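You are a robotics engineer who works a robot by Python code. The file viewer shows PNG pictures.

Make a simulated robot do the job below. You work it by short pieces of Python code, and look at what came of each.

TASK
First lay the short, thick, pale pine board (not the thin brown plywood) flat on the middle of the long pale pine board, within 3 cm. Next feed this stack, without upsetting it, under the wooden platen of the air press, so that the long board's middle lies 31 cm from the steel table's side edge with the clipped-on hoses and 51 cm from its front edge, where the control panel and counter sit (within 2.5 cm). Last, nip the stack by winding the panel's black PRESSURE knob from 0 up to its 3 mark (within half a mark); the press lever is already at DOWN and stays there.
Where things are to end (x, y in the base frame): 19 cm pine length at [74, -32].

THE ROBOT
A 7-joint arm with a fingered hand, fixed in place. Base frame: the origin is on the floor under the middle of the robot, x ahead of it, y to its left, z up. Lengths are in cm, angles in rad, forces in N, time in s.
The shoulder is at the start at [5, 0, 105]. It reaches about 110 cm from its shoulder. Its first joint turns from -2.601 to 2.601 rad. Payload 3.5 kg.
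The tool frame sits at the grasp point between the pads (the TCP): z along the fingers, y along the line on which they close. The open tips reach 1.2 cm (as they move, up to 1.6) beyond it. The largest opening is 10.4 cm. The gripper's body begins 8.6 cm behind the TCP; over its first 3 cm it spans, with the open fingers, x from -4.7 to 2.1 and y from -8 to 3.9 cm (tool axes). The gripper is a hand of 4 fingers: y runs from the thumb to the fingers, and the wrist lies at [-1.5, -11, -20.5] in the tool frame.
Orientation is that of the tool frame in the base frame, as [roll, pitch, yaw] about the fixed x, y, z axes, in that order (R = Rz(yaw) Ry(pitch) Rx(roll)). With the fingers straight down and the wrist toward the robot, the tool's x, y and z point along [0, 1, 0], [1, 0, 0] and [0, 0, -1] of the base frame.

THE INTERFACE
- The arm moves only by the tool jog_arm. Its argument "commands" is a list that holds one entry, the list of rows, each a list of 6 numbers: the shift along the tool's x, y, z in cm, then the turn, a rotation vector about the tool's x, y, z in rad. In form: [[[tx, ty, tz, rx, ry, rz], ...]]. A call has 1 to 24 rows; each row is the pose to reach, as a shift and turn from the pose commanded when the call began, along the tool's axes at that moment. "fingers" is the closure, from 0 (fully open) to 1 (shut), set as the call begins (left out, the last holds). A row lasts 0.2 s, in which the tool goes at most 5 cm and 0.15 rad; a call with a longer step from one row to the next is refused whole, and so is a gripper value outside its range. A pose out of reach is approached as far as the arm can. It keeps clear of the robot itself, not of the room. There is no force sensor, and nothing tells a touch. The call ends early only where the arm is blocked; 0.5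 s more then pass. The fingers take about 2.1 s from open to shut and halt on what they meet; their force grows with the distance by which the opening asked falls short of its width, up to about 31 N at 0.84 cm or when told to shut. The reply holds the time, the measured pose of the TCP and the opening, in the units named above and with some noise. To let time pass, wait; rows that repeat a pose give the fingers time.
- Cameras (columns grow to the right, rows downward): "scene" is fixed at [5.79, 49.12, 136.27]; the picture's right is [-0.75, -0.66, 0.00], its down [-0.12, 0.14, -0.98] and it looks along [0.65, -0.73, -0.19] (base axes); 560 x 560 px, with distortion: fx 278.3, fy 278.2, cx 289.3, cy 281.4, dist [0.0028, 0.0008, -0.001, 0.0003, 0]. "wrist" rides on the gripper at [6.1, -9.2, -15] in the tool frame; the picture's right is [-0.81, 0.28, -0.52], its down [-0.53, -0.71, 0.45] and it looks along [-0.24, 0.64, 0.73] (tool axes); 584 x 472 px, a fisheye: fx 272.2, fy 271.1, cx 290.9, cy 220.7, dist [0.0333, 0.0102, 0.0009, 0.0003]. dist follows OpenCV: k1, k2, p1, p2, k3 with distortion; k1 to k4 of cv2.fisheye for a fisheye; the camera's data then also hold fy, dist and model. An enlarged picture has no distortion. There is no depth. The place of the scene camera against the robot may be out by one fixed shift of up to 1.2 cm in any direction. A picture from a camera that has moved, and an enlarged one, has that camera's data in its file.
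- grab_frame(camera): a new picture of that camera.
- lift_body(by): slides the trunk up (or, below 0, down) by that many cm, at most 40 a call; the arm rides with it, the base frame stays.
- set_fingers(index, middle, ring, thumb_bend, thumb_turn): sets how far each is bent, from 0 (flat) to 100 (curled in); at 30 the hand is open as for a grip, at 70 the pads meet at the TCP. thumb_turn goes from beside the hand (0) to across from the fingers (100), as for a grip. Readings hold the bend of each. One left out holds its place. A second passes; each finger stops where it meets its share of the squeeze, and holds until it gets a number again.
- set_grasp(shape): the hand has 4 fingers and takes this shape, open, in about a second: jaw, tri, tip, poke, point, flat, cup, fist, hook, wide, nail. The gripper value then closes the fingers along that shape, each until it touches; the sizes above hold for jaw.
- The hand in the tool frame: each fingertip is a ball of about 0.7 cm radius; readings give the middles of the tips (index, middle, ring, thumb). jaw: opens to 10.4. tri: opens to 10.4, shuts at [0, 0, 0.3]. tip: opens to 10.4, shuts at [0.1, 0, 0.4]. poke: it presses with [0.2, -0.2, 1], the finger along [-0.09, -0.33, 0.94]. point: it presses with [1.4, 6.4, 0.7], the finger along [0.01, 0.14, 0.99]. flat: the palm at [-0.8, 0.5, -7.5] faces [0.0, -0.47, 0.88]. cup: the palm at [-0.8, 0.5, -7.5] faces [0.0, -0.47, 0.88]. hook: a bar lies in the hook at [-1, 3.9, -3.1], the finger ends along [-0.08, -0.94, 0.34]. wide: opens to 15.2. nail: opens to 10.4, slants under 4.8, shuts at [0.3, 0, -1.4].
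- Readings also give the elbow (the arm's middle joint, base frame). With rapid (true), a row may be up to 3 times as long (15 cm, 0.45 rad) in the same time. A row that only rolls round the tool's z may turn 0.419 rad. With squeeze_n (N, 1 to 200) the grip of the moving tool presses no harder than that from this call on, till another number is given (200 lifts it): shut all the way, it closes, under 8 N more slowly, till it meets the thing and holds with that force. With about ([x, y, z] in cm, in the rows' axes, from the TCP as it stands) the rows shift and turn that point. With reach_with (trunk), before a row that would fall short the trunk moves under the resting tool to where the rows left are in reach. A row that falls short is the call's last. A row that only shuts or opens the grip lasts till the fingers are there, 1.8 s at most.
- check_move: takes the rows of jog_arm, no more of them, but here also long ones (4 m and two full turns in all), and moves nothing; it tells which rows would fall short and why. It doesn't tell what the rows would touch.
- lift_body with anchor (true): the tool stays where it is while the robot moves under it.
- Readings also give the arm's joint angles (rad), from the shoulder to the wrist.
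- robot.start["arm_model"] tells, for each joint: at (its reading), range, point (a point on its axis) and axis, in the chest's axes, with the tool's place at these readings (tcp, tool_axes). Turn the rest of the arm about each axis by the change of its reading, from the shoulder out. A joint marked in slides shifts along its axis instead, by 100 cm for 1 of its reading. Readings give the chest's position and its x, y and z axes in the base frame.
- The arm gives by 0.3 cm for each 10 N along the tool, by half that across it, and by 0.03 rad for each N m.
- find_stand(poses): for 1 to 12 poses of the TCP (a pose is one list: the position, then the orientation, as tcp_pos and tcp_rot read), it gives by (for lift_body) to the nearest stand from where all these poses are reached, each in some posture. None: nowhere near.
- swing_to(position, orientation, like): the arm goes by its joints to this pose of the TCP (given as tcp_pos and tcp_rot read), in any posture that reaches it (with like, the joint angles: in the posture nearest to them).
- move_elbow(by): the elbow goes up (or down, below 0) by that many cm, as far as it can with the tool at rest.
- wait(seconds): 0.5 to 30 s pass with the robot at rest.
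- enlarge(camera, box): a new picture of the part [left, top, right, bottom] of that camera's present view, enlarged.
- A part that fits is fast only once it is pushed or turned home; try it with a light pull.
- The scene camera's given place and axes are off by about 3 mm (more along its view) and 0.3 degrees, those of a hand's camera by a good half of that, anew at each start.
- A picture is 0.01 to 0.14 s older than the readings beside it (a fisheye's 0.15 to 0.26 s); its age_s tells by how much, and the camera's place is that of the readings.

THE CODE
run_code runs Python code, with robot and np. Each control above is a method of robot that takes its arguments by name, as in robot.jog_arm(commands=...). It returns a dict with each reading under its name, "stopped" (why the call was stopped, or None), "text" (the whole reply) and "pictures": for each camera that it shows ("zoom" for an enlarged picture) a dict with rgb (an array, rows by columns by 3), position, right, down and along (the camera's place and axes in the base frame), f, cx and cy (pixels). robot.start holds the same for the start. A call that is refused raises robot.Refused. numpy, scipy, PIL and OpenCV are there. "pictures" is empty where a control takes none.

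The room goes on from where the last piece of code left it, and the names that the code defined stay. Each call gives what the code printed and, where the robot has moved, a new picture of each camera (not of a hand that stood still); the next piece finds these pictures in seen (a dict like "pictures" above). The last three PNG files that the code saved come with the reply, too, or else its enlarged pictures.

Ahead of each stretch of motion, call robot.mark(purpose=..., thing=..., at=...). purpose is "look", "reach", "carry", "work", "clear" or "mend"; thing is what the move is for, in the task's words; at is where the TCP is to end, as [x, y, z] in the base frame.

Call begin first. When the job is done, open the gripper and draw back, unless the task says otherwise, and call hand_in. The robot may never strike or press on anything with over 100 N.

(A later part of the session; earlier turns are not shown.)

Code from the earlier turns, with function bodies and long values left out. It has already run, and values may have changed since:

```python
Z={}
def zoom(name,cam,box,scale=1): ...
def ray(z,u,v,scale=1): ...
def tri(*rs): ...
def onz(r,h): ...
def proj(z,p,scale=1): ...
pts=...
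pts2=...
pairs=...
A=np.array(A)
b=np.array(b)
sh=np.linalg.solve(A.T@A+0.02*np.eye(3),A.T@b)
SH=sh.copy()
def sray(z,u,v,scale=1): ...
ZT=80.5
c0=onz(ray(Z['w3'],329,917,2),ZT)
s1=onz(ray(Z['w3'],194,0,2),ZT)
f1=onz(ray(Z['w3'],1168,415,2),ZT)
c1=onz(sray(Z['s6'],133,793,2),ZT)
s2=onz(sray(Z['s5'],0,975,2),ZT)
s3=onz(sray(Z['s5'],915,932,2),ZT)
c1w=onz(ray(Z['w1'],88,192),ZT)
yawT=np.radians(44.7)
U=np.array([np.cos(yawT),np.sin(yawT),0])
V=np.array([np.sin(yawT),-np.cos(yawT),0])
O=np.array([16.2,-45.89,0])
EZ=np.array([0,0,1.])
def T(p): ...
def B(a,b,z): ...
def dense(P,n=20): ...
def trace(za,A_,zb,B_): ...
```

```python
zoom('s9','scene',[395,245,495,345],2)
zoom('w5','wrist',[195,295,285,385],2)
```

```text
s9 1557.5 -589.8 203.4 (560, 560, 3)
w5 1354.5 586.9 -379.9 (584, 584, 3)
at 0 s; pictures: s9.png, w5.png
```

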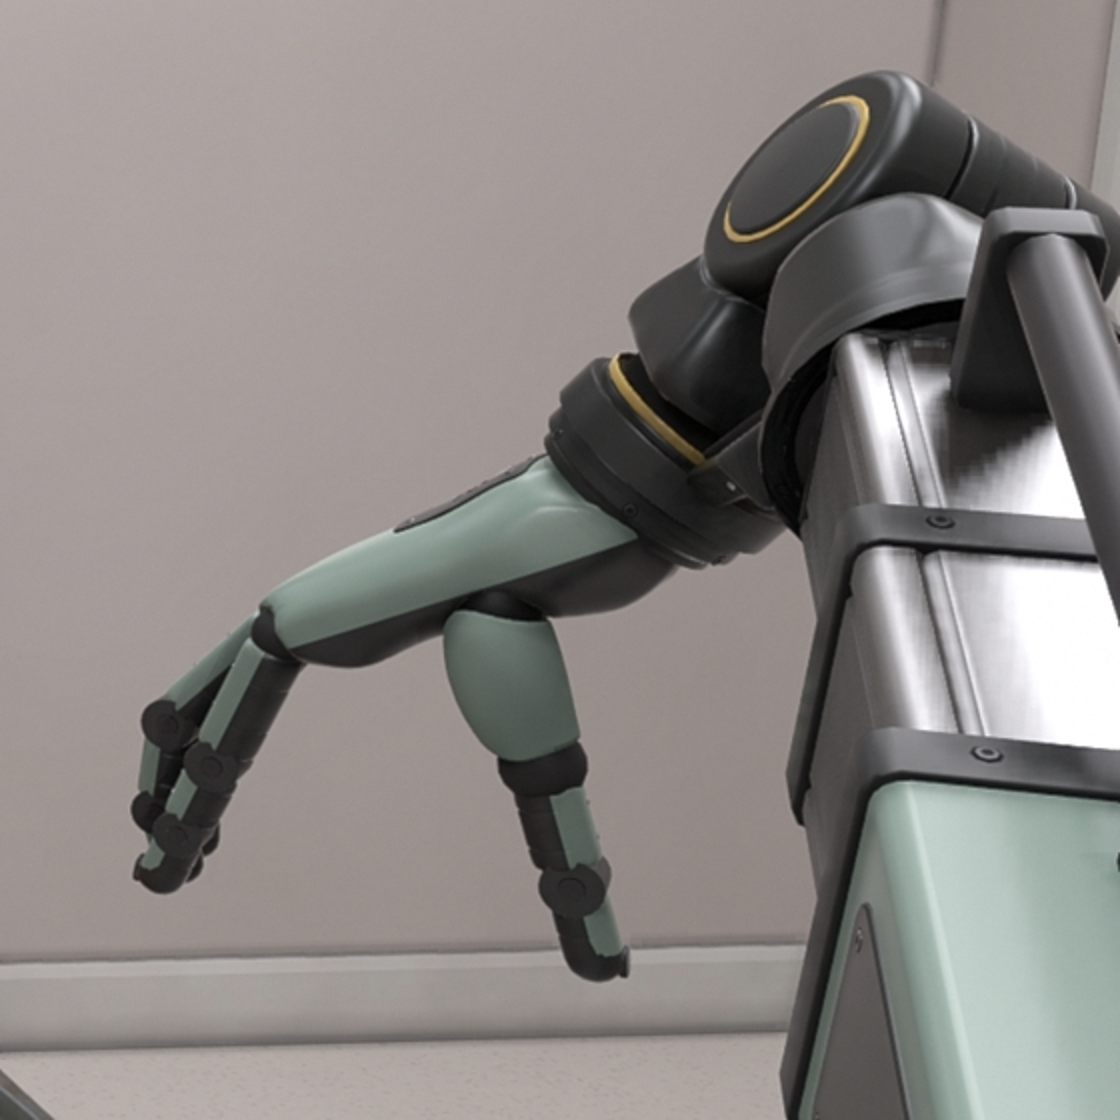

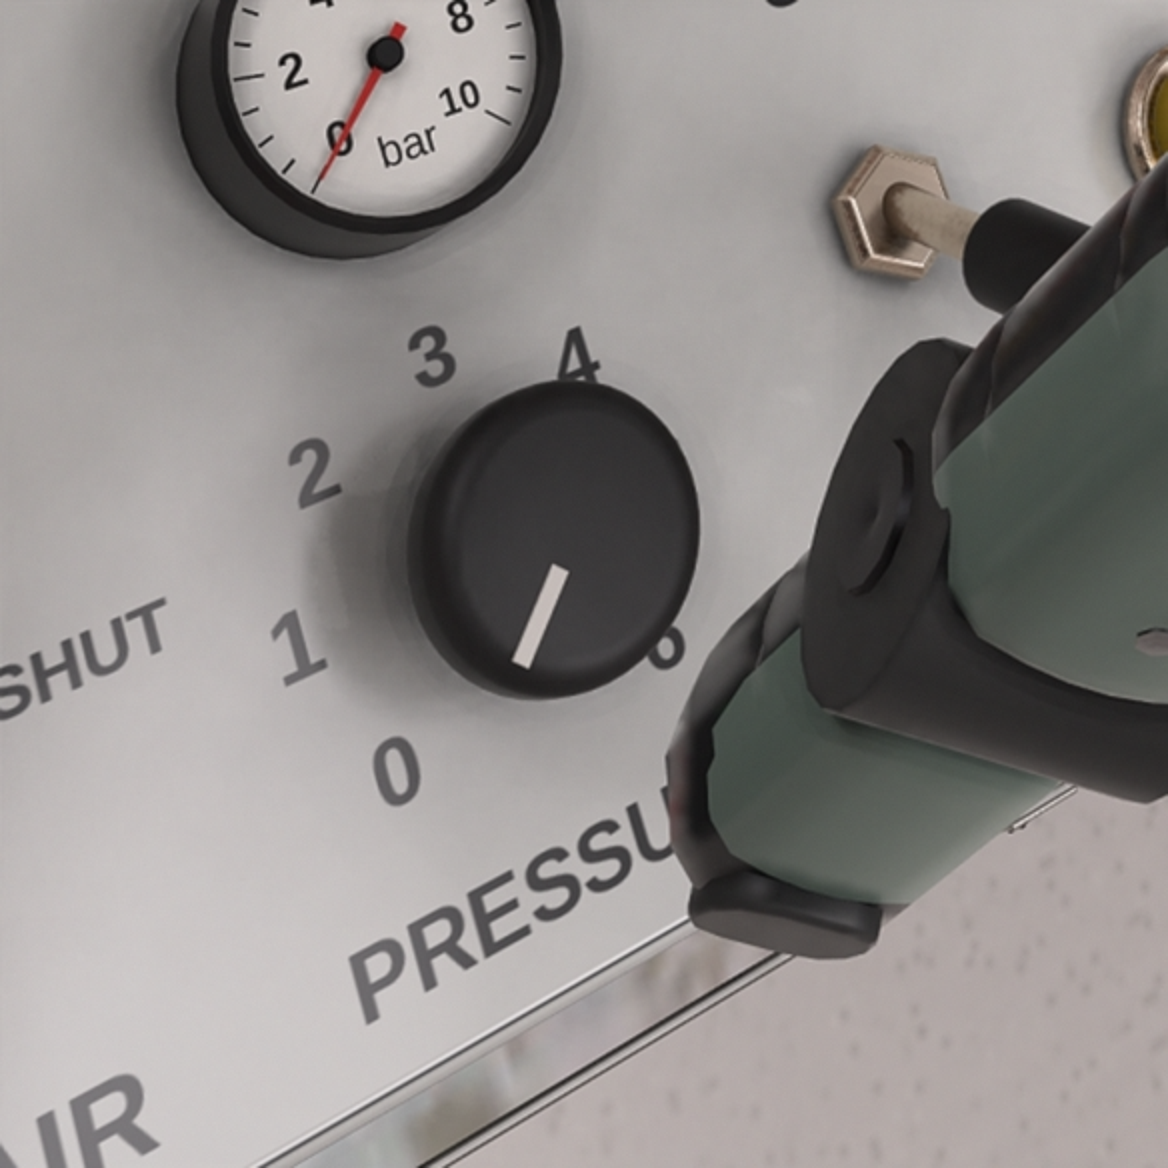

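```python
from scipy.spatial.transform import Rotation as Rot, Slerp
def pose(r): return np.array(r['tcp_pos'],float),Rot.from_euler('xyz',r['tcp_rot']).as_matrix()
p0,R0=pose(robot.start)
def toolpt(r,x):
    o,d=r;o=R0.T@(o-p0);d=R0.T@d;return o+d*(x-o[0])/d[0]
for k,uv,x in [('idx tip',(163,868),0.55),('idx dip',(175,835),1.2),('idx pip',(210,767),1.4),('idx mcp',(275,632),1.7),('mid pip',(165,722),-0.6),('back1',(300,572),0),('back2',(400,525),-0.5),('back3',(545,455),-1),('flange top',(565,385),-1.5),('flange bot',(700,565),-1.5),('th tip',(598,957),0),('th ip',(572,888),1),('th mp',(542,775),0.3),('th base',(497,625),0),('th out',(578,740),0),('th out2',(555,625),0),('wrist top',(885,70),-1.5)]:
    print(k,toolpt(sray(Z['s9'],*uv,2),x))
def Rdown(yaw_y_deg,tilt_y=0,tilt_x=0):
    a=np.radians(yaw_y_deg);y=np.array([np.cos(a),np.sin(a),0]);z=-EZ;x=np.cross(y,z)
    return np.c_[x,y,z]@Rot.from_rotvec([0,np.radians(tilt_y),0]).as_matrix()@Rot.from_rotvec([np.radians(tilt_x),0,0]).as_matrix()
def eul(R): return Rot.from_matrix(R).as_euler('xyz')
def rows_from(p,R,poses):
    return [list(map(float,np.r_[R.T@(q-p),Rot.from_matrix(R.T@Q).as_rotvec()])) for q,Q in poses]
yS=44.7+180+10.5-360
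plan=[(B(35,8,100),Rdown(-45)),(B(50,14,92),Rdown(-100,10)),(B(47.4,27,81.8),Rdown(yS,12)),(B(49,22,86),Rdown(yS,12)),(B(59.5,20.1,83.6),Rdown(-45.3,12)),(B(68.5,20.1,81.7),Rdown(-45.3,-10)),(B(58.8,31.7,81.7),Rdown(-45.3,-10))]
print(robot.check_move(commands=[rows_from(p0,R0,plan)]))
print(robot.find_stand(poses=[list(q)+list(eul(Q)) for q,Q in plan]))
```

```text
idx tip [ 0.55  5.72 -0.41]
idx dip [ 1.2   5.25 -1.74]
idx pip [ 1.4   4.36 -4.12]
idx mcp [ 1.7   2.81 -8.65]
mid pip [-0.6   6.39 -4.67]
back1 [  0.     2.75 -10.15]
back2 [ -0.5    0.29 -11.88]
back3 [ -1.    -3.16 -14.37]
flange top [ -1.5   -3.37 -16.34]
flange bot [ -1.5   -7.19 -11.73]
th tip [ 0.   -6.09 -0.38]
th ip [ 1.   -5.45 -2.55]
th mp [ 0.3  -4.24 -5.44]
th base [ 0.   -2.62 -9.49]
th out [ 0.   -4.98 -6.56]
th out2 [ 0.   -4.09 -9.75]
wrist top [ -1.5  -10.05 -25.62]
{'stopped': None, 'text': 'every row is in reach\nfingertips at the last pose, as now bent (base frame): [[84.9, -30.8, 81.1], [83.7, -32.1, 81.3], [82.6, -33.2, 82.0], [76.2, -22.9, 81.4]]', 'every row is in reach': '', 'fingertips at the last pose, as now bent (base frame)': [[84.9, -30.8, 81.1], [83.7, -32.1, 81.3], [82.6, -33.2, 82.0], [76.2, -22.9, 81.4]], 'pictures': {}}
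{'stopped': None, 'text': 'by: 0.0', 'by': 0.0, 'pictures': {}}
at 0 s; pictures: scene, wrist
```

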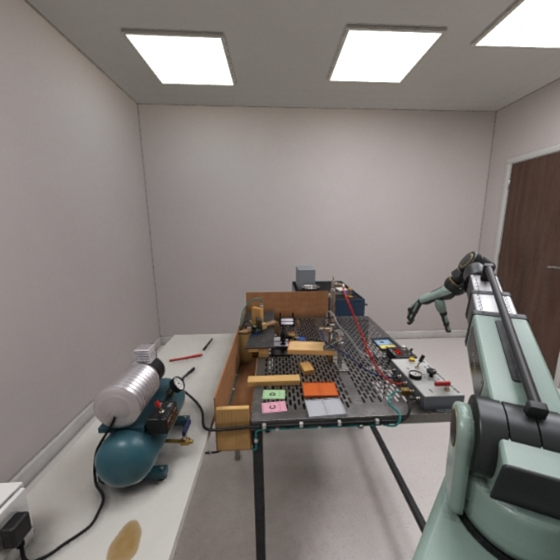

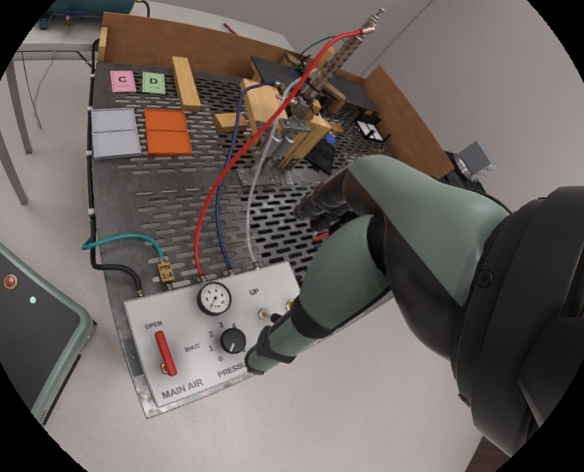

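```python
from scipy.interpolate import CubicSpline, PchipInterpolator
from scipy.spatial.transform import RotationSpline
cmd=[p0.copy(),R0.copy()]
def path(wps,vmax=4.0,wmax=0.135,start=None,ramp=2.0,nmin=2):
    s=start or cmd
    P=np.array([s[0]]+[w[0] for w in wps]);Rs=Rot.from_matrix([s[1]]+[w[1] for w in wps])
    d=np.maximum(np.linalg.norm(np.diff(P,axis=0),axis=1)/vmax,(Rs[:-1].inv()*Rs[1:]).magnitude()/wmax)
    t=np.r_[0,np.cumsum(np.maximum(d,1e-3))]
    fp=PchipInterpolator(t,np.array([T(p) for p in P])); fr=RotationSpline(t,Rs) if len(wps)>1 else Slerp(t,Rs)
    tt=np.linspace(0,t[-1],600);PP=fp(tt);RR=fr(tt)
    c=np.r_[0,np.cumsum(np.maximum(np.linalg.norm(np.diff(PP,axis=0),axis=1)/vmax,(RR[:-1].inv()*RR[1:]).magnitude()/wmax)+1e-9)]
    n=nmin
    while True:
        k=np.arange(n)+.5; w=np.minimum(1,np.minimum(k,n-k)/ramp)
        if w.sum()>=c[-1]: break
        n+=1
    ts=np.clip(np.interp(np.cumsum(w)/w.sum()*c[-1],c,tt),0,t[-1])
    return [(B(*fp(x)),fr(x).as_matrix()) for x in ts]
def show(r):
    p,R=pose(r)
    print('t',r['time'],'stopped',r['stopped'],'tcp',p,'T',T(p),'err',p-cmd[0],np.degrees(Rot.from_matrix(R@cmd[1].T).as_rotvec()),'gap',r['finger_gap'])
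    print(' tips',r['fingertips'],'bend',r['bend'],'q',r['joint angles'],'chest',r['chest position'])
last=None
def run(poses,**kw):
    global last
    assert len(poses)<=24,len(poses)
    r=robot.jog_arm(commands=[rows_from(cmd[0],cmd[1],poses)],**kw)
    cmd[0],cmd[1]=poses[-1][0].copy(),poses[-1][1].copy()
    last=r;show(r)
    if r['stopped']: print(r['text'])
    return r
RS=Rdown(yS,16)
pp=path([(B(24,7.5,102.5),Rdown(-35,4)),(B(42,10,97),Rdown(-80,10)),(B(49,20,88.5),RS)],vmax=4.2,wmax=0.14)
print(len(pp));
for q,Q in pp: print(T(q),T(q+Q@[0,6,-4]))
print(robot.check_move(commands=[rows_from(cmd[0],cmd[1],pp)])['text'])
robot.mark(purpose='reach',thing='short thick pale pine board',at=list(map(float,pp[-1][0])))
r=robot.set_grasp(shape='tri');show(r)
r=run(pp,fingers=0.35)
```

```text
18
[ 10.46  11.09 104.13] [ 14.56  15.45 108.15]
[ 12.88  10.07 103.97] [ 16.47  14.85 108.  ]
[ 16.09   8.9  103.65] [ 18.95  14.15 107.68]
[ 19.29   8.03 103.24] [ 21.35  13.66 107.25]
[ 22.46   7.56 102.75] [ 23.68  13.44 106.75]
[ 25.68   7.53 102.2 ] [ 26.03  13.53 106.18]
[ 29.16   7.72 101.47] [ 28.62  13.72 105.44]
[ 32.72   8.08 100.58] [ 31.3   13.94 104.53]
[36.13  8.57 99.55] [ 33.85  14.16 103.5 ]
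[39.14  9.16 98.45] [ 36.06  14.36 102.39]
[41.52  9.82 97.3 ] [ 37.71  14.51 101.24]
[43.29 10.65 96.1 ] [ 38.83  14.72 100.04]
[44.93 11.91 94.79] [39.91 15.28 98.73]
[46.39 13.55 93.36] [40.94 16.14 97.3 ]
[47.61 15.49 91.83] [41.82 17.25 95.75]
[48.51 17.66 90.21] [42.5  18.56 94.1 ]
[48.92 19.4  88.93] [42.83 19.64 92.79]
[49.  20.  88.5] [42.9  20.01 92.35]
every row is in reach
fingertips at the last pose, as now bent (base frame): [[62.4, -30.8, 88.3], [61.1, -29.9, 87.7], [59.6, -28.9, 87.6], [68.6, -20.8, 88.2]]
t 0.9 stopped None tcp [ 31.13 -47.26 104.16] T [  9.65  11.48 104.16] err [ 0.02 -0.02  0.  ] [0. 0. 0.] gap 10.21
 tips [[0.78, 5.81, 0.32], [-0.84, 5.89, 0.39], [-2.43, -0.67, -4.94], [0.04, -5.87, 0.2]] bend [31.0, 30.0, 92.0, 30.0, 97.0] q [1.269, 1.939, 0.073, 0.073, 0.618, -1.691, -1.114] chest [-0.1, -0.02, 104.88]
t 5.0 stopped None tcp [ 65.36 -25.54  88.41] T [49.26 20.11 88.41] err [ 0.26  0.1  -0.09] [ 0.07  0.25 -0.06] gap 6.78
 tips [[0.76, 3.98, 0.39], [-0.82, 4.13, 0.43], [-2.52, -0.74, -5.52], [0.0, -4.18, 0.32]] bend [44.0, 44.0, 95.0, 44.0, 99.0] q [0.202, 1.616, 0.112, 0.112, -0.696, -1.644, 2.025] chest [0.03, 0.0, 104.91]
at 5 s; pictures: scene, wrist
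```

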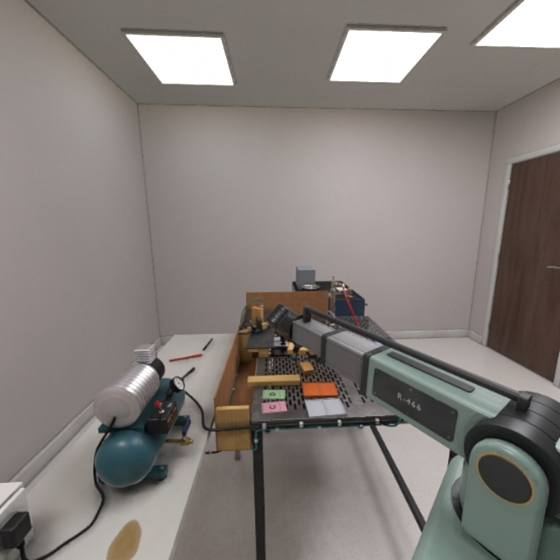

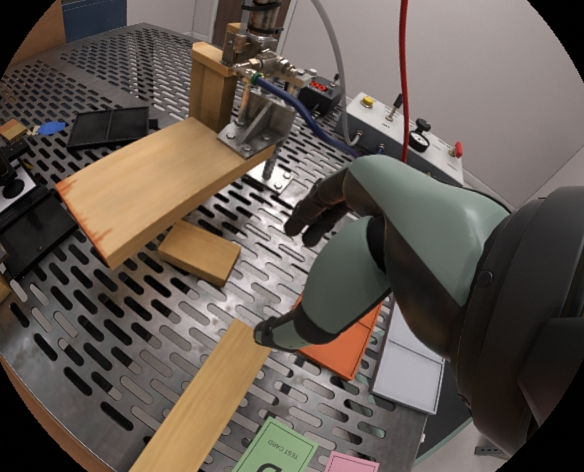

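```python
zoom('w6','wrist',[140,190,300,350],2)
zoom('w7','wrist',[40,90,300,350],2)
zoom('w8','wrist',[345,70,475,200],2)
for k in ('w6','w7','w8'): print(Z[k]['position'],Z[k]['along'])
```

```text
w6 837.9 553.7 106.2 (584, 584, 3)
w7 410.7 565.4 293.7 (584, 584, 3)
w8 860.9 -173.5 636.2 (584, 584, 3)
[ 72.23 -19.12 104.48] [-0.4  -0.51 -0.76]
[ 72.23 -19.12 104.48] [-0.4  -0.51 -0.76]
[ 72.23 -19.12 104.48] [-0.4  -0.51 -0.76]
at 5 s; pictures: w6.png, w7.png, w8.png
```

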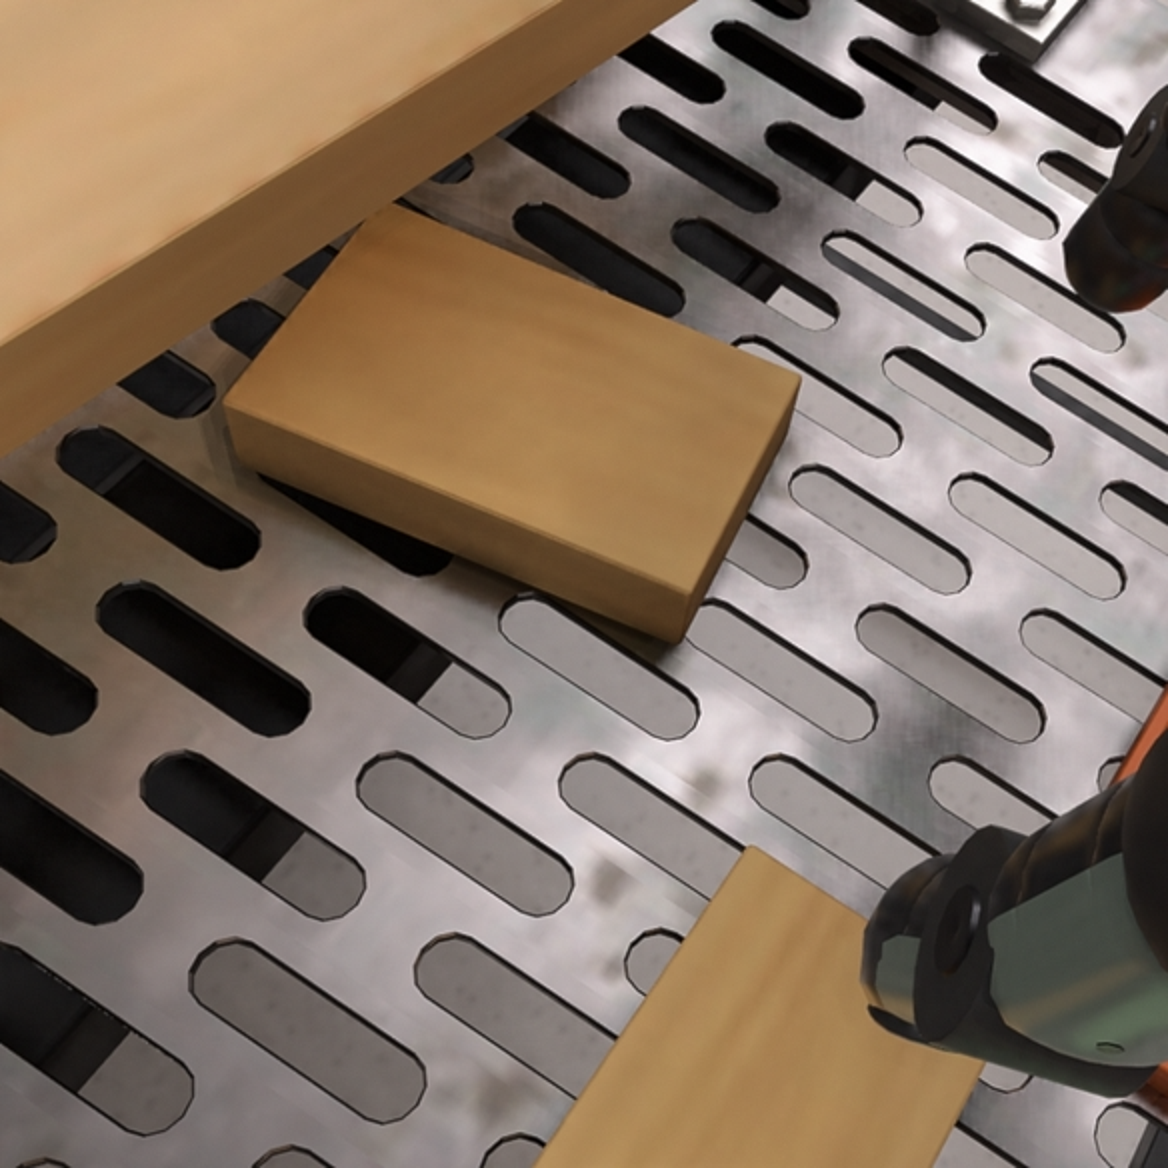

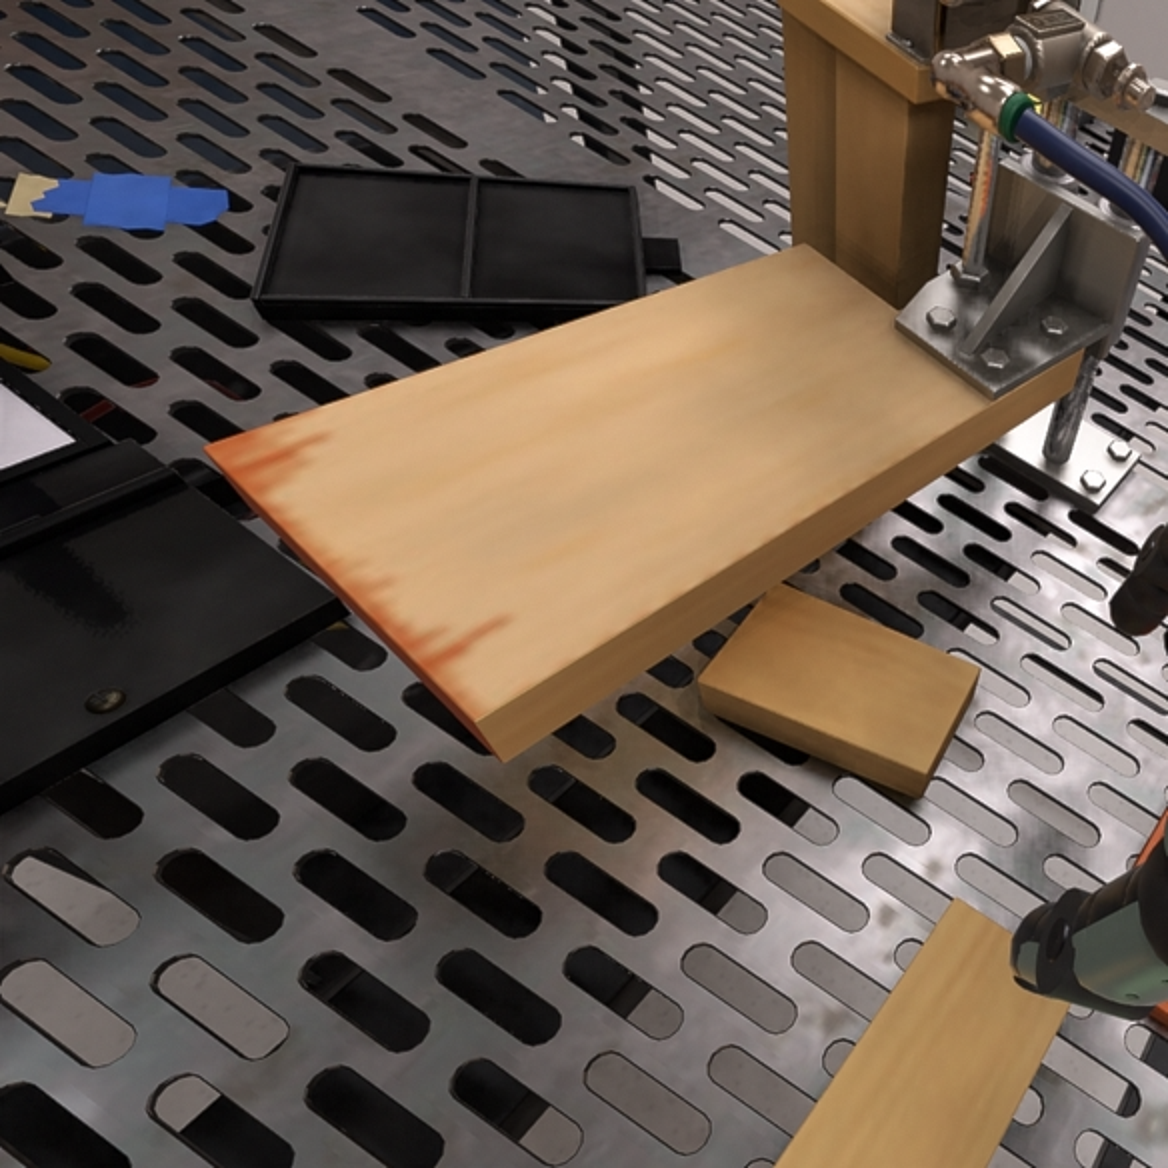

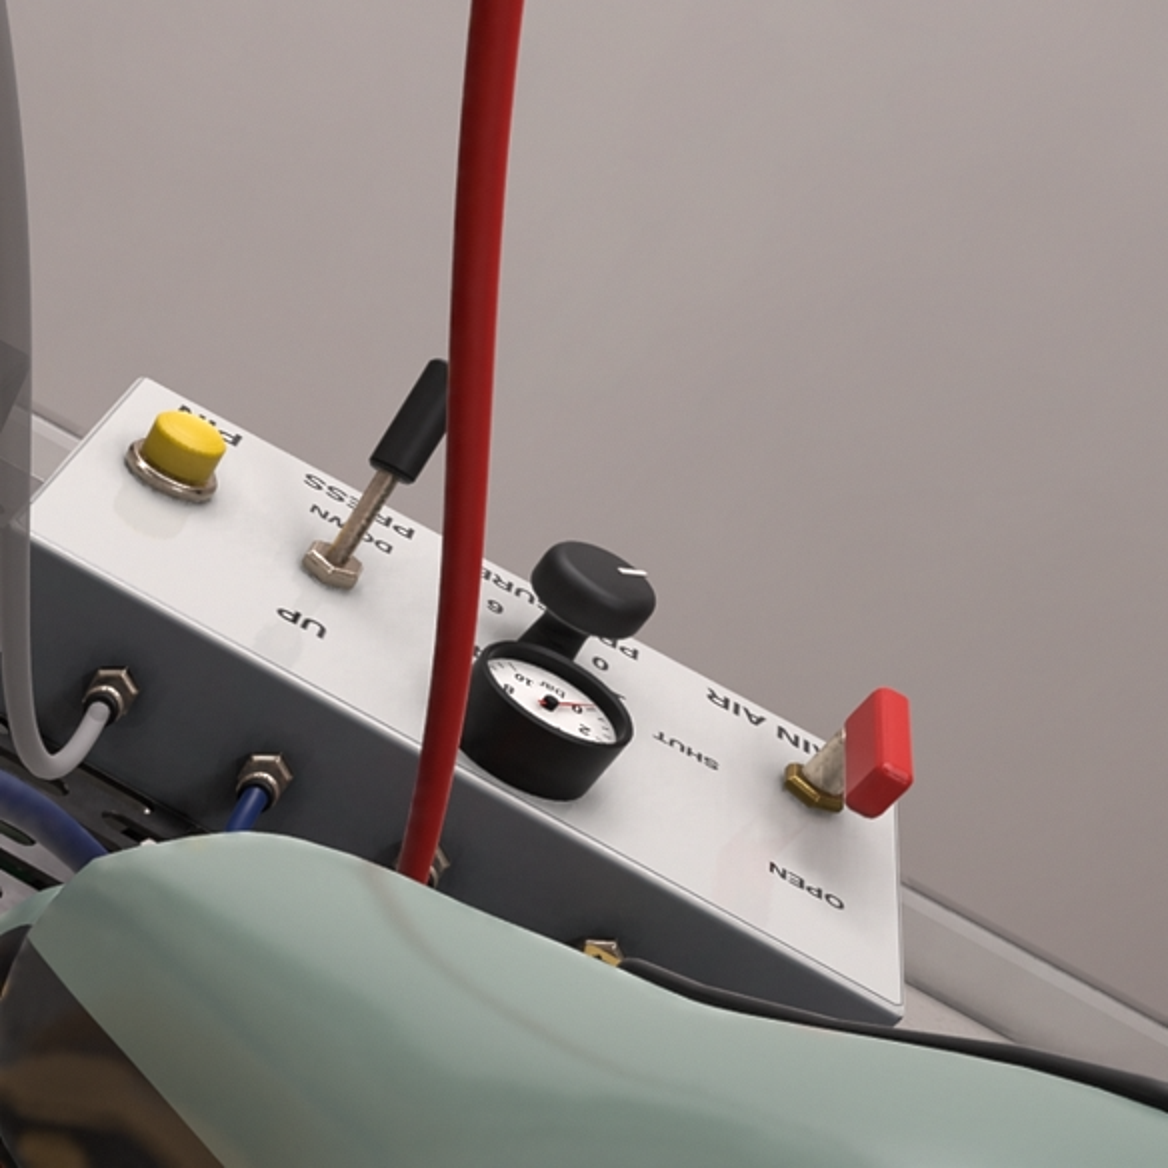

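```python
new={'S a':('w6',(687,592)),'S b':('w6',(801,379)),'S d':('w6',(223,402)),'S a bot':('w6',(678,642)),'L in-far top':('w6',(750,846)),'plat near top':('w7',(477,722)),'plat near bot':('w7',(503,762)),'plat far top':('w7',(205,446)),
'gauge':('w8',(550,702)),'knob ptr in':('w8',(618,570)),'knob ptr out':('w8',(646,574)),'0':('w8',(600,663)),'UP':('w8',(301,622)),'panel c1':('w8',(900,1004))}
PD={k:(r1,r2) for k,r1,r2 in pairs}
for k,(n,uv) in new.items():
    r3=ray(Z[n],*uv,2);r1,r2=PD[k]
    p,e=tri(r2,r3);p2,e2=tri((r1[0]+SH,r1[1]),r3);p3,e3=tri((r1[0]+SH,r1[1]),r2,r3)
    print(k,'ww',T(p),round(e[0],2),'sw',T(p2),round(e2[0],2),'all',T(p3))
p,e=tri(sray(Z['s5'],582,245,2),ray(Z['w8'],447,368,2));print('lever top',T(p),e)
p,e=tri(sray(Z['s5'],548,320,2),ray(Z['w8'],392,470,2));print('lever handle base',T(p),e)
p,e=tri(ray(Z['w4'],373,808,2),ray(Z['w7'],996,394,2));print('bracket',T(p),e)
```

```text
S a ww [49.44 24.8  81.93] 0.24 sw [49.36 24.55 82.32] 0.31 all [49.27 24.76 82.16]
S b ww [45.54 25.48 81.83] 0.27 sw [45.52 25.21 82.29] 0.36 all [45.38 25.45 82.1 ]
S d ww [50.68 31.6  81.86] 0.21 sw [50.65 31.19 82.41] 0.29 all [50.53 31.53 82.13]
S a bot ww [49.42 24.82 80.15] 0.28 sw [49.32 24.53 80.55] 0.34 all [49.22 24.77 80.39]
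L in-far top ww [51.84 22.08 81.92] 0.21 sw [51.7  21.88 82.35] 0.34 all [51.62 22.05 82.19]
plat near top ww [55.68 31.   88.01] 0.24 sw [55.58 30.38 88.62] 0.27 all [55.48 30.89 88.26]
plat near bot ww [55.71 30.98 86.27] 0.2 sw [55.6  30.48 86.8 ] 0.25 all [55.52 30.87 86.51]
plat far top ww [54.27 39.75 88.11] 0.23 sw [54.27 38.72 88.79] 0.24 all [54.14 39.65 88.3 ]
gauge ww [11.95 12.28 86.3 ] 0.35 sw [12.07 12.1  86.61] 0.4 all [11.91 12.29 86.57]
knob ptr in ww [ 5.91 11.97 87.69] 0.34 sw [ 6.07 11.82 88.  ] 0.41 all [ 5.92 11.99 87.98]
knob ptr out ww [ 5.2  11.24 87.71] 0.39 sw [ 5.43 11.05 88.03] 0.41 all [ 5.23 11.27 87.99]
0 ww [ 4.59 10.54 84.96] 0.35 sw [ 4.77 10.38 85.32] 0.42 all [ 4.6  10.57 85.28]
UP ww [11.4 18.5 84.9] 0.31 sw [11.58 18.36 85.25] 0.42 all [11.41 18.52 85.2 ]
panel c1 ww [14.35  1.54 84.87] 0.35 sw [14.44  1.34 85.17] 0.3 all [14.29  1.58 85.08]
lever top [ 6.07 18.51 90.23] [0.3762565790226862, 0.3762565790226865]
lever handle base [ 7.05 18.32 87.87] [0.39444324660875757, 0.3944432466087454]
bracket [41.2  28.88 88.39] [0.26065186798363477, 0.26065186798363515]
at 5 s; pictures: none, as the robot has not moved
```

```python
from scipy.optimize import least_squares
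OBS=[]
for k,(a,b_) in pts.items(): OBS+= [(k,'s3',a),(k,'w2',b_)]
for k,(a,b_) in pts2.items():
    if k not in('flange',): OBS+= [(k,'s5',a),(k,'w3',b_)]
for k,(n,uv) in new.items(): OBS.append((k,n,uv))
OBS+=[('lever top','s5',(584,246)),('lever top','w8',(447,368)),('bracket','w4',(373,808)),('bracket','w7',(996,394)),('bracket','s7',(268,682)),
('base c2','s7',(390,850)),('base c2','w4',(292,1030)),('base c2','w7',(1097,500)),('blue fit','s7',(243,519)),('blue fit','w4',(455,617)),('blue fit','w7',(1016,115)),('cyl top','s7',(347,93)),('cyl top','w4',(1020,103)),
('tcorner','w3',(329,917))]
OBS=OBS[:-1]
def BA(OBS,flat=(),verbose=True,spos=0.03,srot=0.05):
    names=sorted({o[0] for o in OBS});rays=[ray(Z[n],*uv,2) for _,n,uv in OBS]
    views={};vid=[]
    for _,n,uv in OBS:
        key='s' if n[0]=='s' else tuple(np.round(Z[n]['position'],0))
        if key not in views: views[key]=(len(views),np.c_[Z[n]['right'],Z[n]['down'],Z[n]['along']],n)
        vid.append(key)
    X0=np.array([tri(*[r for r,o in zip(rays,OBS) if o[0]==k])[0] for k in names]);nv=len(views)
    def cams(x):
        out={}
        for key,(i,C,n) in views.items():
            e=x[6+6*i:12+6*i]
            out[key]=(e[:3],Rot.from_rotvec(np.radians(e[3:])).as_matrix()) if key=='s' else (e[:3]+C@x[:3],Rot.from_rotvec(np.radians(e[3:]+C@x[3:6])).as_matrix())
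        return out
    idx=[names.index(o[0]) for o in OBS]
    def f(x):
        X=x[6+6*nv:].reshape(-1,3);c=cams(x);res=[]
        for (o,d),key,i in zip(rays,vid,idx):
            v=X[i]-o-c[key][0];v/=np.linalg.norm(v);res.append((v-c[key][1]@d)/(0.0007 if key=='s' else 0.0015))
        res+= [x[:3]/0.15,x[3:6]/0.17]
        for key,(i,C,n) in views.items():
            e=x[6+6*i:12+6*i];res+=[e[:3]/(0.7 if key=='s' else spos),e[3:]/(0.3 if key=='s' else srot)]
        for g in flat:
            zz=np.array([X[names.index(k),2] for k in g]);res.append((zz-zz.mean())/0.03)
        return np.concatenate(res)
    s=least_squares(f,np.r_[np.zeros(6+6*nv),X0.ravel()],loss='soft_l1')
    X=s.x[6+6*nv:].reshape(-1,3)
    if verbose:
        print('cost',s.cost,'n',len(s.fun),'mount',s.x[:6])
        for key,(i,C,n) in views.items(): print(n,s.x[6+6*i:12+6*i])
    return dict(zip(names,X)),s.x[:6],cams(s.x),s
flat=[['L far-near top','L far-far top','L in-near top','L in-far top'],['S a','S b','S c','S d'],['D','D2','S a bot','S b bot','L in-near bot','L far-near bot'],['0','1','2','3','UP']]
for sp,sr in((0.03,0.05),(0.15,0.15)):
    X,mount,cm,s=BA(OBS,flat,spos=sp,srot=sr)
    for k in ['S a','S b','S c','S d','S a bot','D','L far-near top','L far-far top','L in-near top','L in-far top','plat near top','plat near bot','bracket','knob ptr in','0','lever top']: print('  ',k,T(X[k]))
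```

```text
cost 23.05710568092386 n 316 mount [-0.13 -0.16  0.02 -0.02 -0.13 -0.27]
s3 [ 1.19  0.3   0.09  0.17 -0.1   0.05]
w2 [-0.    0.    0.   -0.   -0.01 -0.04]
w6 [-0.   -0.   -0.    0.   -0.    0.17]
   S a [49.51 24.8  81.86]
   S b [45.65 25.47 81.85]
   S c [46.89 32.26 81.86]
   S d [50.81 31.58 81.86]
   S a bot [49.48 24.79 80.09]
   D [57.29 15.17 80.09]
   L far-near top [70.79 18.02 81.87]
   L far-far top [70.85 21.99 81.87]
   L in-near top [51.8  18.06 81.87]
   L in-far top [51.87 22.08 81.87]
   plat near top [55.78 30.91 88.02]
   plat near bot [55.81 30.94 86.24]
   bracket [41.42 28.9  88.37]
   knob ptr in [ 5.95 12.26 87.59]
   0 [ 4.6  10.84 84.85]
   lever top [ 5.95 18.96 89.81]
cost 19.520805141517236 n 316 mount [-0.09 -0.08  0.01 -0.07 -0.12 -0.22]
s3 [ 1.02  0.43  0.08  0.19 -0.12  0.05]
w2 [-0.03  0.06  0.02 -0.05  0.03 -0.03]
w6 [ 0.   -0.09 -0.03  0.02 -0.04  0.29]
   S a [49.49 24.83 81.72]
   S b [45.63 25.5  81.71]
   S c [46.87 32.33 81.72]
   S d [50.81 31.63 81.72]
   S a bot [49.47 24.81 79.94]
   D [57.3  15.19 79.94]
   L far-near top [70.83 18.07 81.73]
   L far-far top [70.89 22.04 81.73]
   L in-near top [51.79 18.09 81.73]
   L in-far top [51.86 22.09 81.73]
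   plat near top [55.78 30.96 87.89]
   plat near bot [55.81 30.99 86.1 ]
   bracket [41.38 28.94 88.25]
   knob ptr in [ 5.83 12.27 87.43]
   0 [ 4.47 10.84 84.68]
   lever top [ 5.81 19.01 89.65]
at 5 s; pictures: none, as the robot has not moved
```

```python
ZT=80.0
MOUNT=np.array([-0.11,-0.12,0.015,-0.04,-0.125,-0.25])
def wray(z,u,v,scale=1):
    o,d=ray(z,u,v,scale);C=np.c_[z['right'],z['down'],z['along']]
    return o+C@MOUNT[:3],Rot.from_rotvec(np.radians(C@MOUNT[3:])).apply(d)
pp=path([(B(48.3,22.8,84.8),RS),(B(47.8,25.7,82.9),RS),(B(47.72,26.7,81.65),RS)],vmax=2.0)
for q,Q in pp: print(T(q))
robot.mark(purpose='reach',thing='short thick pale pine board',at=list(map(float,pp[-1][0])))
r=run(pp)
zoom('w9','wrist',[170,150,390,370],2)
```

```text
[48.93 20.23 88.07]
[48.71 21.   86.83]
[48.42 22.24 85.34]
[48.11 23.76 84.13]
[47.83 25.43 83.13]
[47.74 26.42 82.06]
[47.72 26.7  81.65]
t 6.8 stopped None tcp [ 68.79 -31.27  81.5 ] T [47.66 26.6  81.5 ] err [-0.11  0.03 -0.15] [0.1  0.3  0.05] gap 6.78
 tips [[0.76, 3.98, 0.39], [-0.82, 4.13, 0.43], [-2.52, -0.74, -5.52], [0.0, -4.18, 0.32]] bend [44.0, 44.0, 95.0, 44.0, 99.0] q [0.274, 1.51, 0.136, 0.136, -0.696, -1.517, 2.037] chest [0.04, -0.01, 104.91]
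w9 620.1 324.0 178.7 (584, 584, 3)
at 7 s; pictures: scene, wrist, w9.png
```

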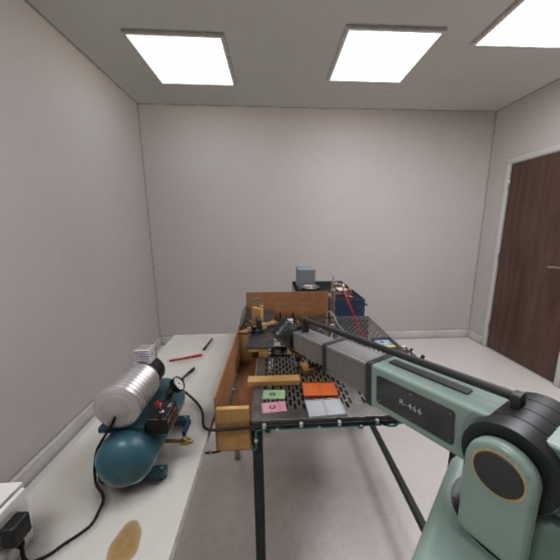

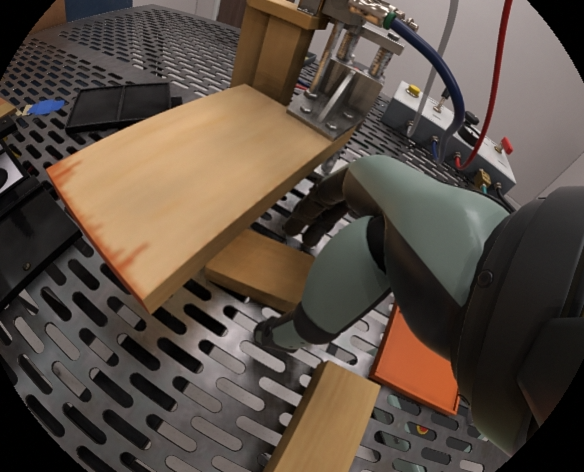

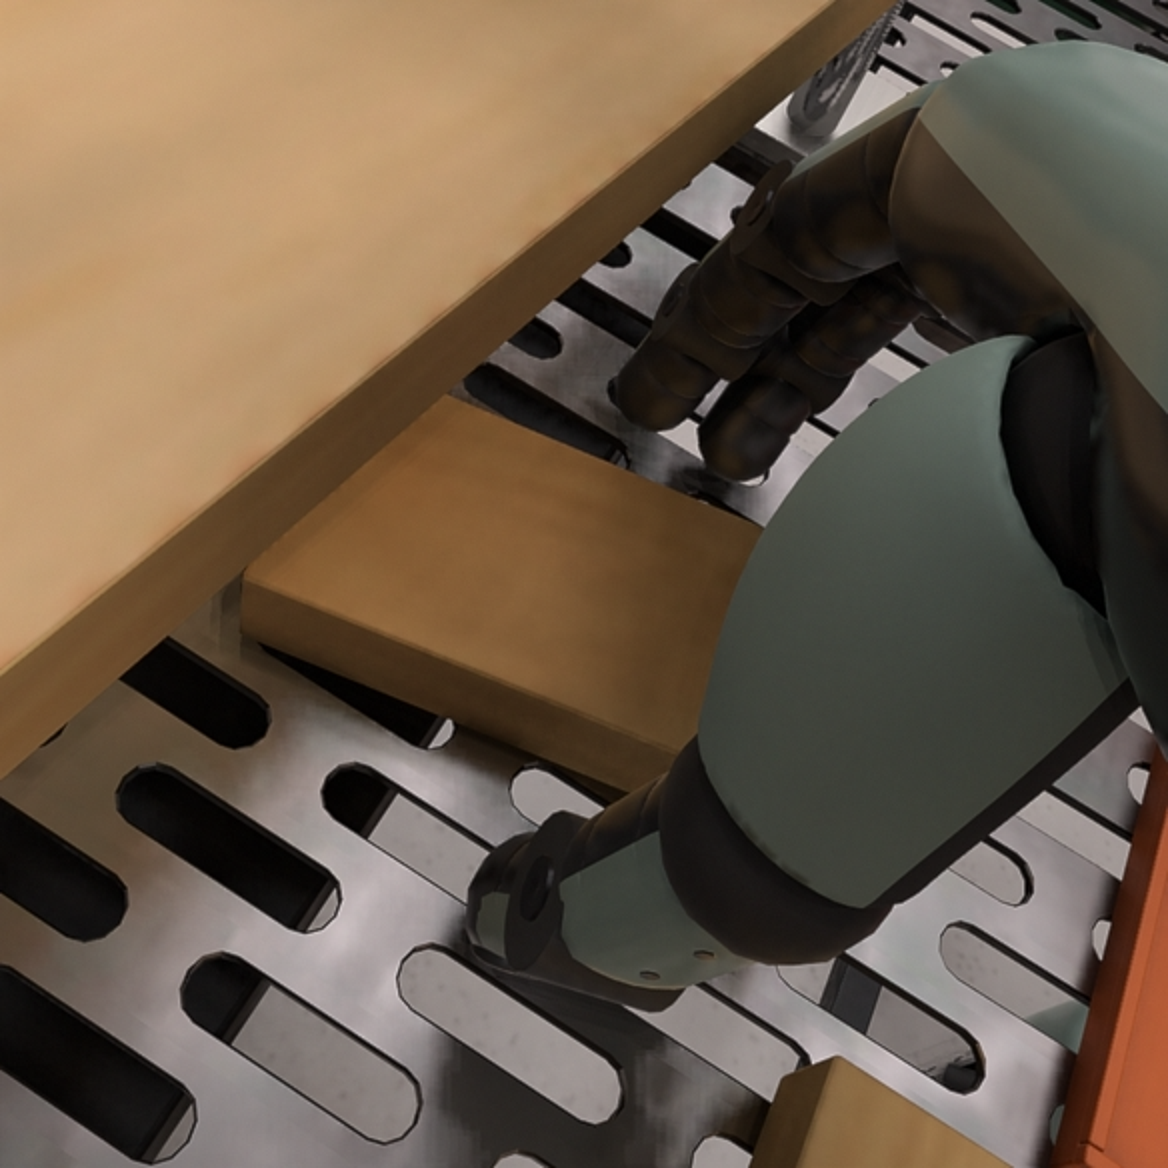

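```python
zoom('w10','wrist',[240,330,400,490],2) if False else None
OBS+=[('S d','w9',(243,573)),('L in-far top','w9',(836,1056))]
X,mount,cm,s=BA(OBS,flat,spos=0.07,srot=0.1)
for k in ['S a','S b','S c','S d','S a bot','D','L far-near top','L far-far top','L in-near top','L in-far top','plat near top']: print('  ',k,T(X[k]))
p,R=pose(last)
for t in last['fingertips']: print(T(p+R@t),proj(Z['w9'],p+R@t,2))
print(T(onz(wray(Z['w9'],243,573,2),81.8)),T(onz(wray(Z['w9'],242,638,2),80.0)),T(onz(wray(Z['w9'],836,1056,2),81.8)))
```

```text
cost 22.38727307897137 n 328 mount [-0.12 -0.22  0.03 -0.03 -0.14 -0.25]
s3 [ 1.32  0.11  0.07  0.18 -0.1   0.02]
w2 [-0.    0.02  0.01 -0.01  0.   -0.06]
w6 [-0.07  0.01  0.    0.03  0.02  0.19]
w9 [ 0.06 -0.04 -0.01 -0.02 -0.03  0.02]
   S a [49.46 24.75 81.97]
   S b [45.62 25.42 81.96]
   S c [46.85 32.2  81.97]
   S d [50.76 31.5  81.97]
   S a bot [49.44 24.74 80.2 ]
   D [57.23 15.15 80.2 ]
   L far-near top [70.69 18.   81.99]
   L far-far top [70.75 21.95 81.99]
   L in-near top [51.75 18.03 81.99]
   L in-far top [51.82 22.03 81.99]
   plat near top [55.71 30.83 88.12]
[43.9  28.15 81.34] [654.02 382.01]
[43.48 26.69 80.87] [728.67 424.78]
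[47.68 22.61 86.13] [1034.8   599.89]
[51.79 25.92 81.19] [532.46 872.57]
[50.76 31.39 81.8 ] [50.84 31.27 80.  ] [51.82 21.82 81.8 ]
at 7 s; pictures: none, as the robot has not moved
```

```python
r=run([(cmd[0].copy(),cmd[1].copy())],fingers=1.0,squeeze_n=14)
zoom('w10','wrist',[170,150,390,370],2)
```

```text
t 9.0 stopped None tcp [ 68.77 -31.27  81.5 ] T [47.65 26.59 81.5 ] err [-0.13  0.03 -0.15] [0.1  0.3  0.05] gap 3.4
 tips [[0.78, 2.23, 0.42], [-0.93, 2.42, 0.34], [-2.5, -0.72, -6.16], [0.04, -2.61, 0.39]] bend [58.0, 58.0, 99.0, 55.0, 100.0] q [0.274, 1.51, 0.136, 0.136, -0.698, -1.517, 2.037] chest [0.03, -0.01, 104.91]
w10 620.1 324.0 178.7 (584, 584, 3)
at 9 s; pictures: scene, wrist, w10.png
```

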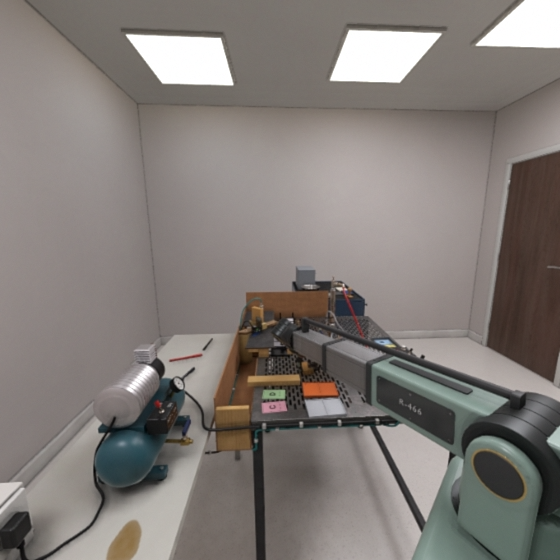

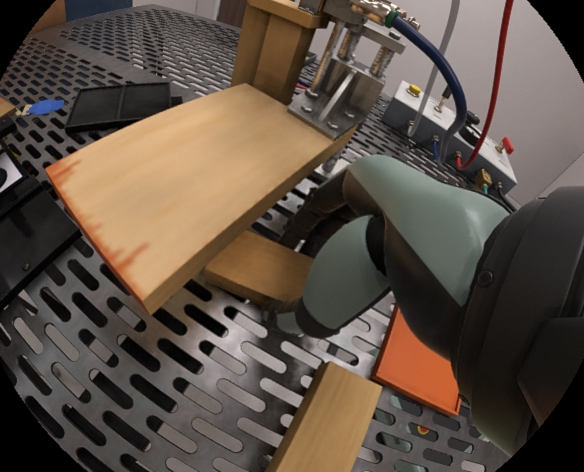

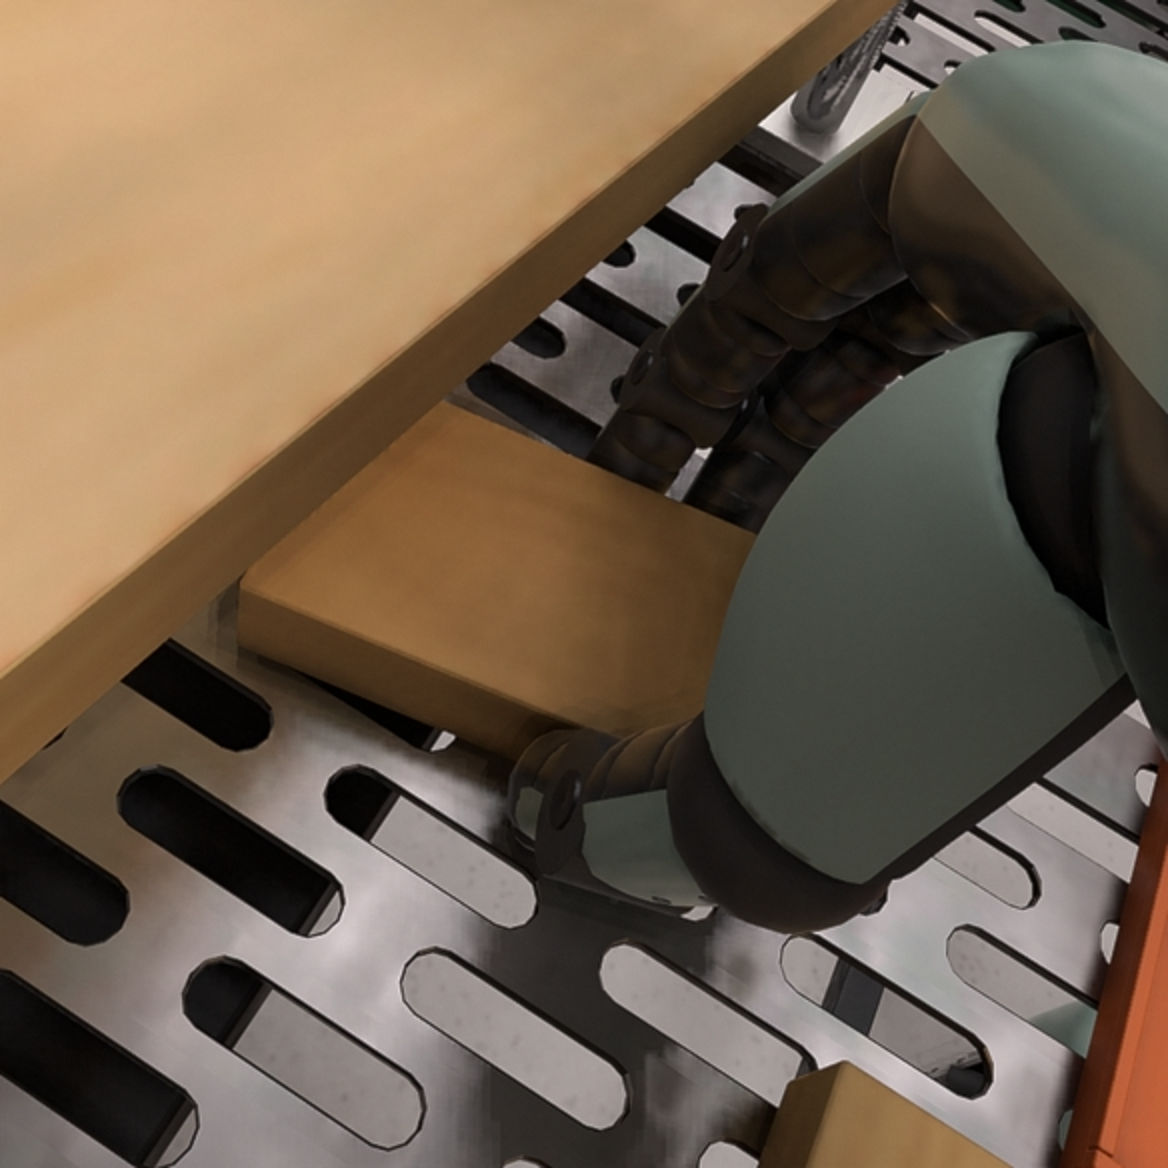

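```python
pg,Rg=pose(last)
RP=Rdown(-45.5,16)
pp=path([(B(47.7,25.6,83.0),RS),(B(48.8,22.8,85.3),Rdown(yS+12,16)),(B(54,20.4,86.0),Rdown(-80,16)),(B(59.4,20.1,84.4),RP)],vmax=2.5,wmax=0.13)
for q,Q in pp: print(T(q),T(q+Q@[5.2,0,1.5]))
robot.mark(purpose='carry',thing='short thick pale pine board',at=list(map(float,B(59.4,20.1,83.4))))
r=run(pp)
zoom('w11','wrist',[130,150,390,410],2)
zoom('s10','scene',[235,325,328,418],2)
```

```text
[47.71 26.34 82.13] [48.68 31.66 82.13]
[47.75 25.12 83.47] [48.82 30.43 83.46]
[48.36 23.46 84.89] [50.01 28.62 84.88]
[49.03 22.56 85.38] [51.32 27.47 85.38]
[49.9  21.88 85.61] [52.78 26.46 85.61]
[51.04 21.24 85.81] [54.47 25.43 85.8 ]
[52.39 20.73 85.94] [56.32 24.45 85.93]
[53.74 20.43 86.  ] [58.1  23.63 85.99]
[54.94 20.31 85.94] [59.67 22.94 85.93]
[56.08 20.22 85.73] [61.11 22.23 85.72]
[57.19 20.16 85.39] [62.43 21.52 85.38]
[58.29 20.11 84.94] [63.66 20.81 84.93]
[59.12 20.1  84.54] [64.53 20.29 84.53]
[59.4 20.1 84.4] [64.81 20.12 84.39]
t 12.3 stopped None tcp [ 72.82 -18.26  84.34] T [59.68 20.19 84.34] err [ 0.26  0.14 -0.06] [-0.19  0.32 -0.13] gap 3.36
 tips [[0.78, 2.23, 0.42], [-0.9, 2.12, 0.34], [-2.45, -0.46, -6.49], [0.09, -2.72, 0.33]] bend [58.0, 59.0, 100.0, 55.0, 100.0] q [0.272, 1.548, 0.086, 0.086, -0.148, -0.869, 0.674] chest [0.03, 0.0, 104.91]
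w11 471.5 372.6 142.0 (584, 584, 3)
s10 1672.8 327.0 -262.1 (560, 560, 3)
at 12 s; pictures: scene, wrist, w11.png, s10.png
```

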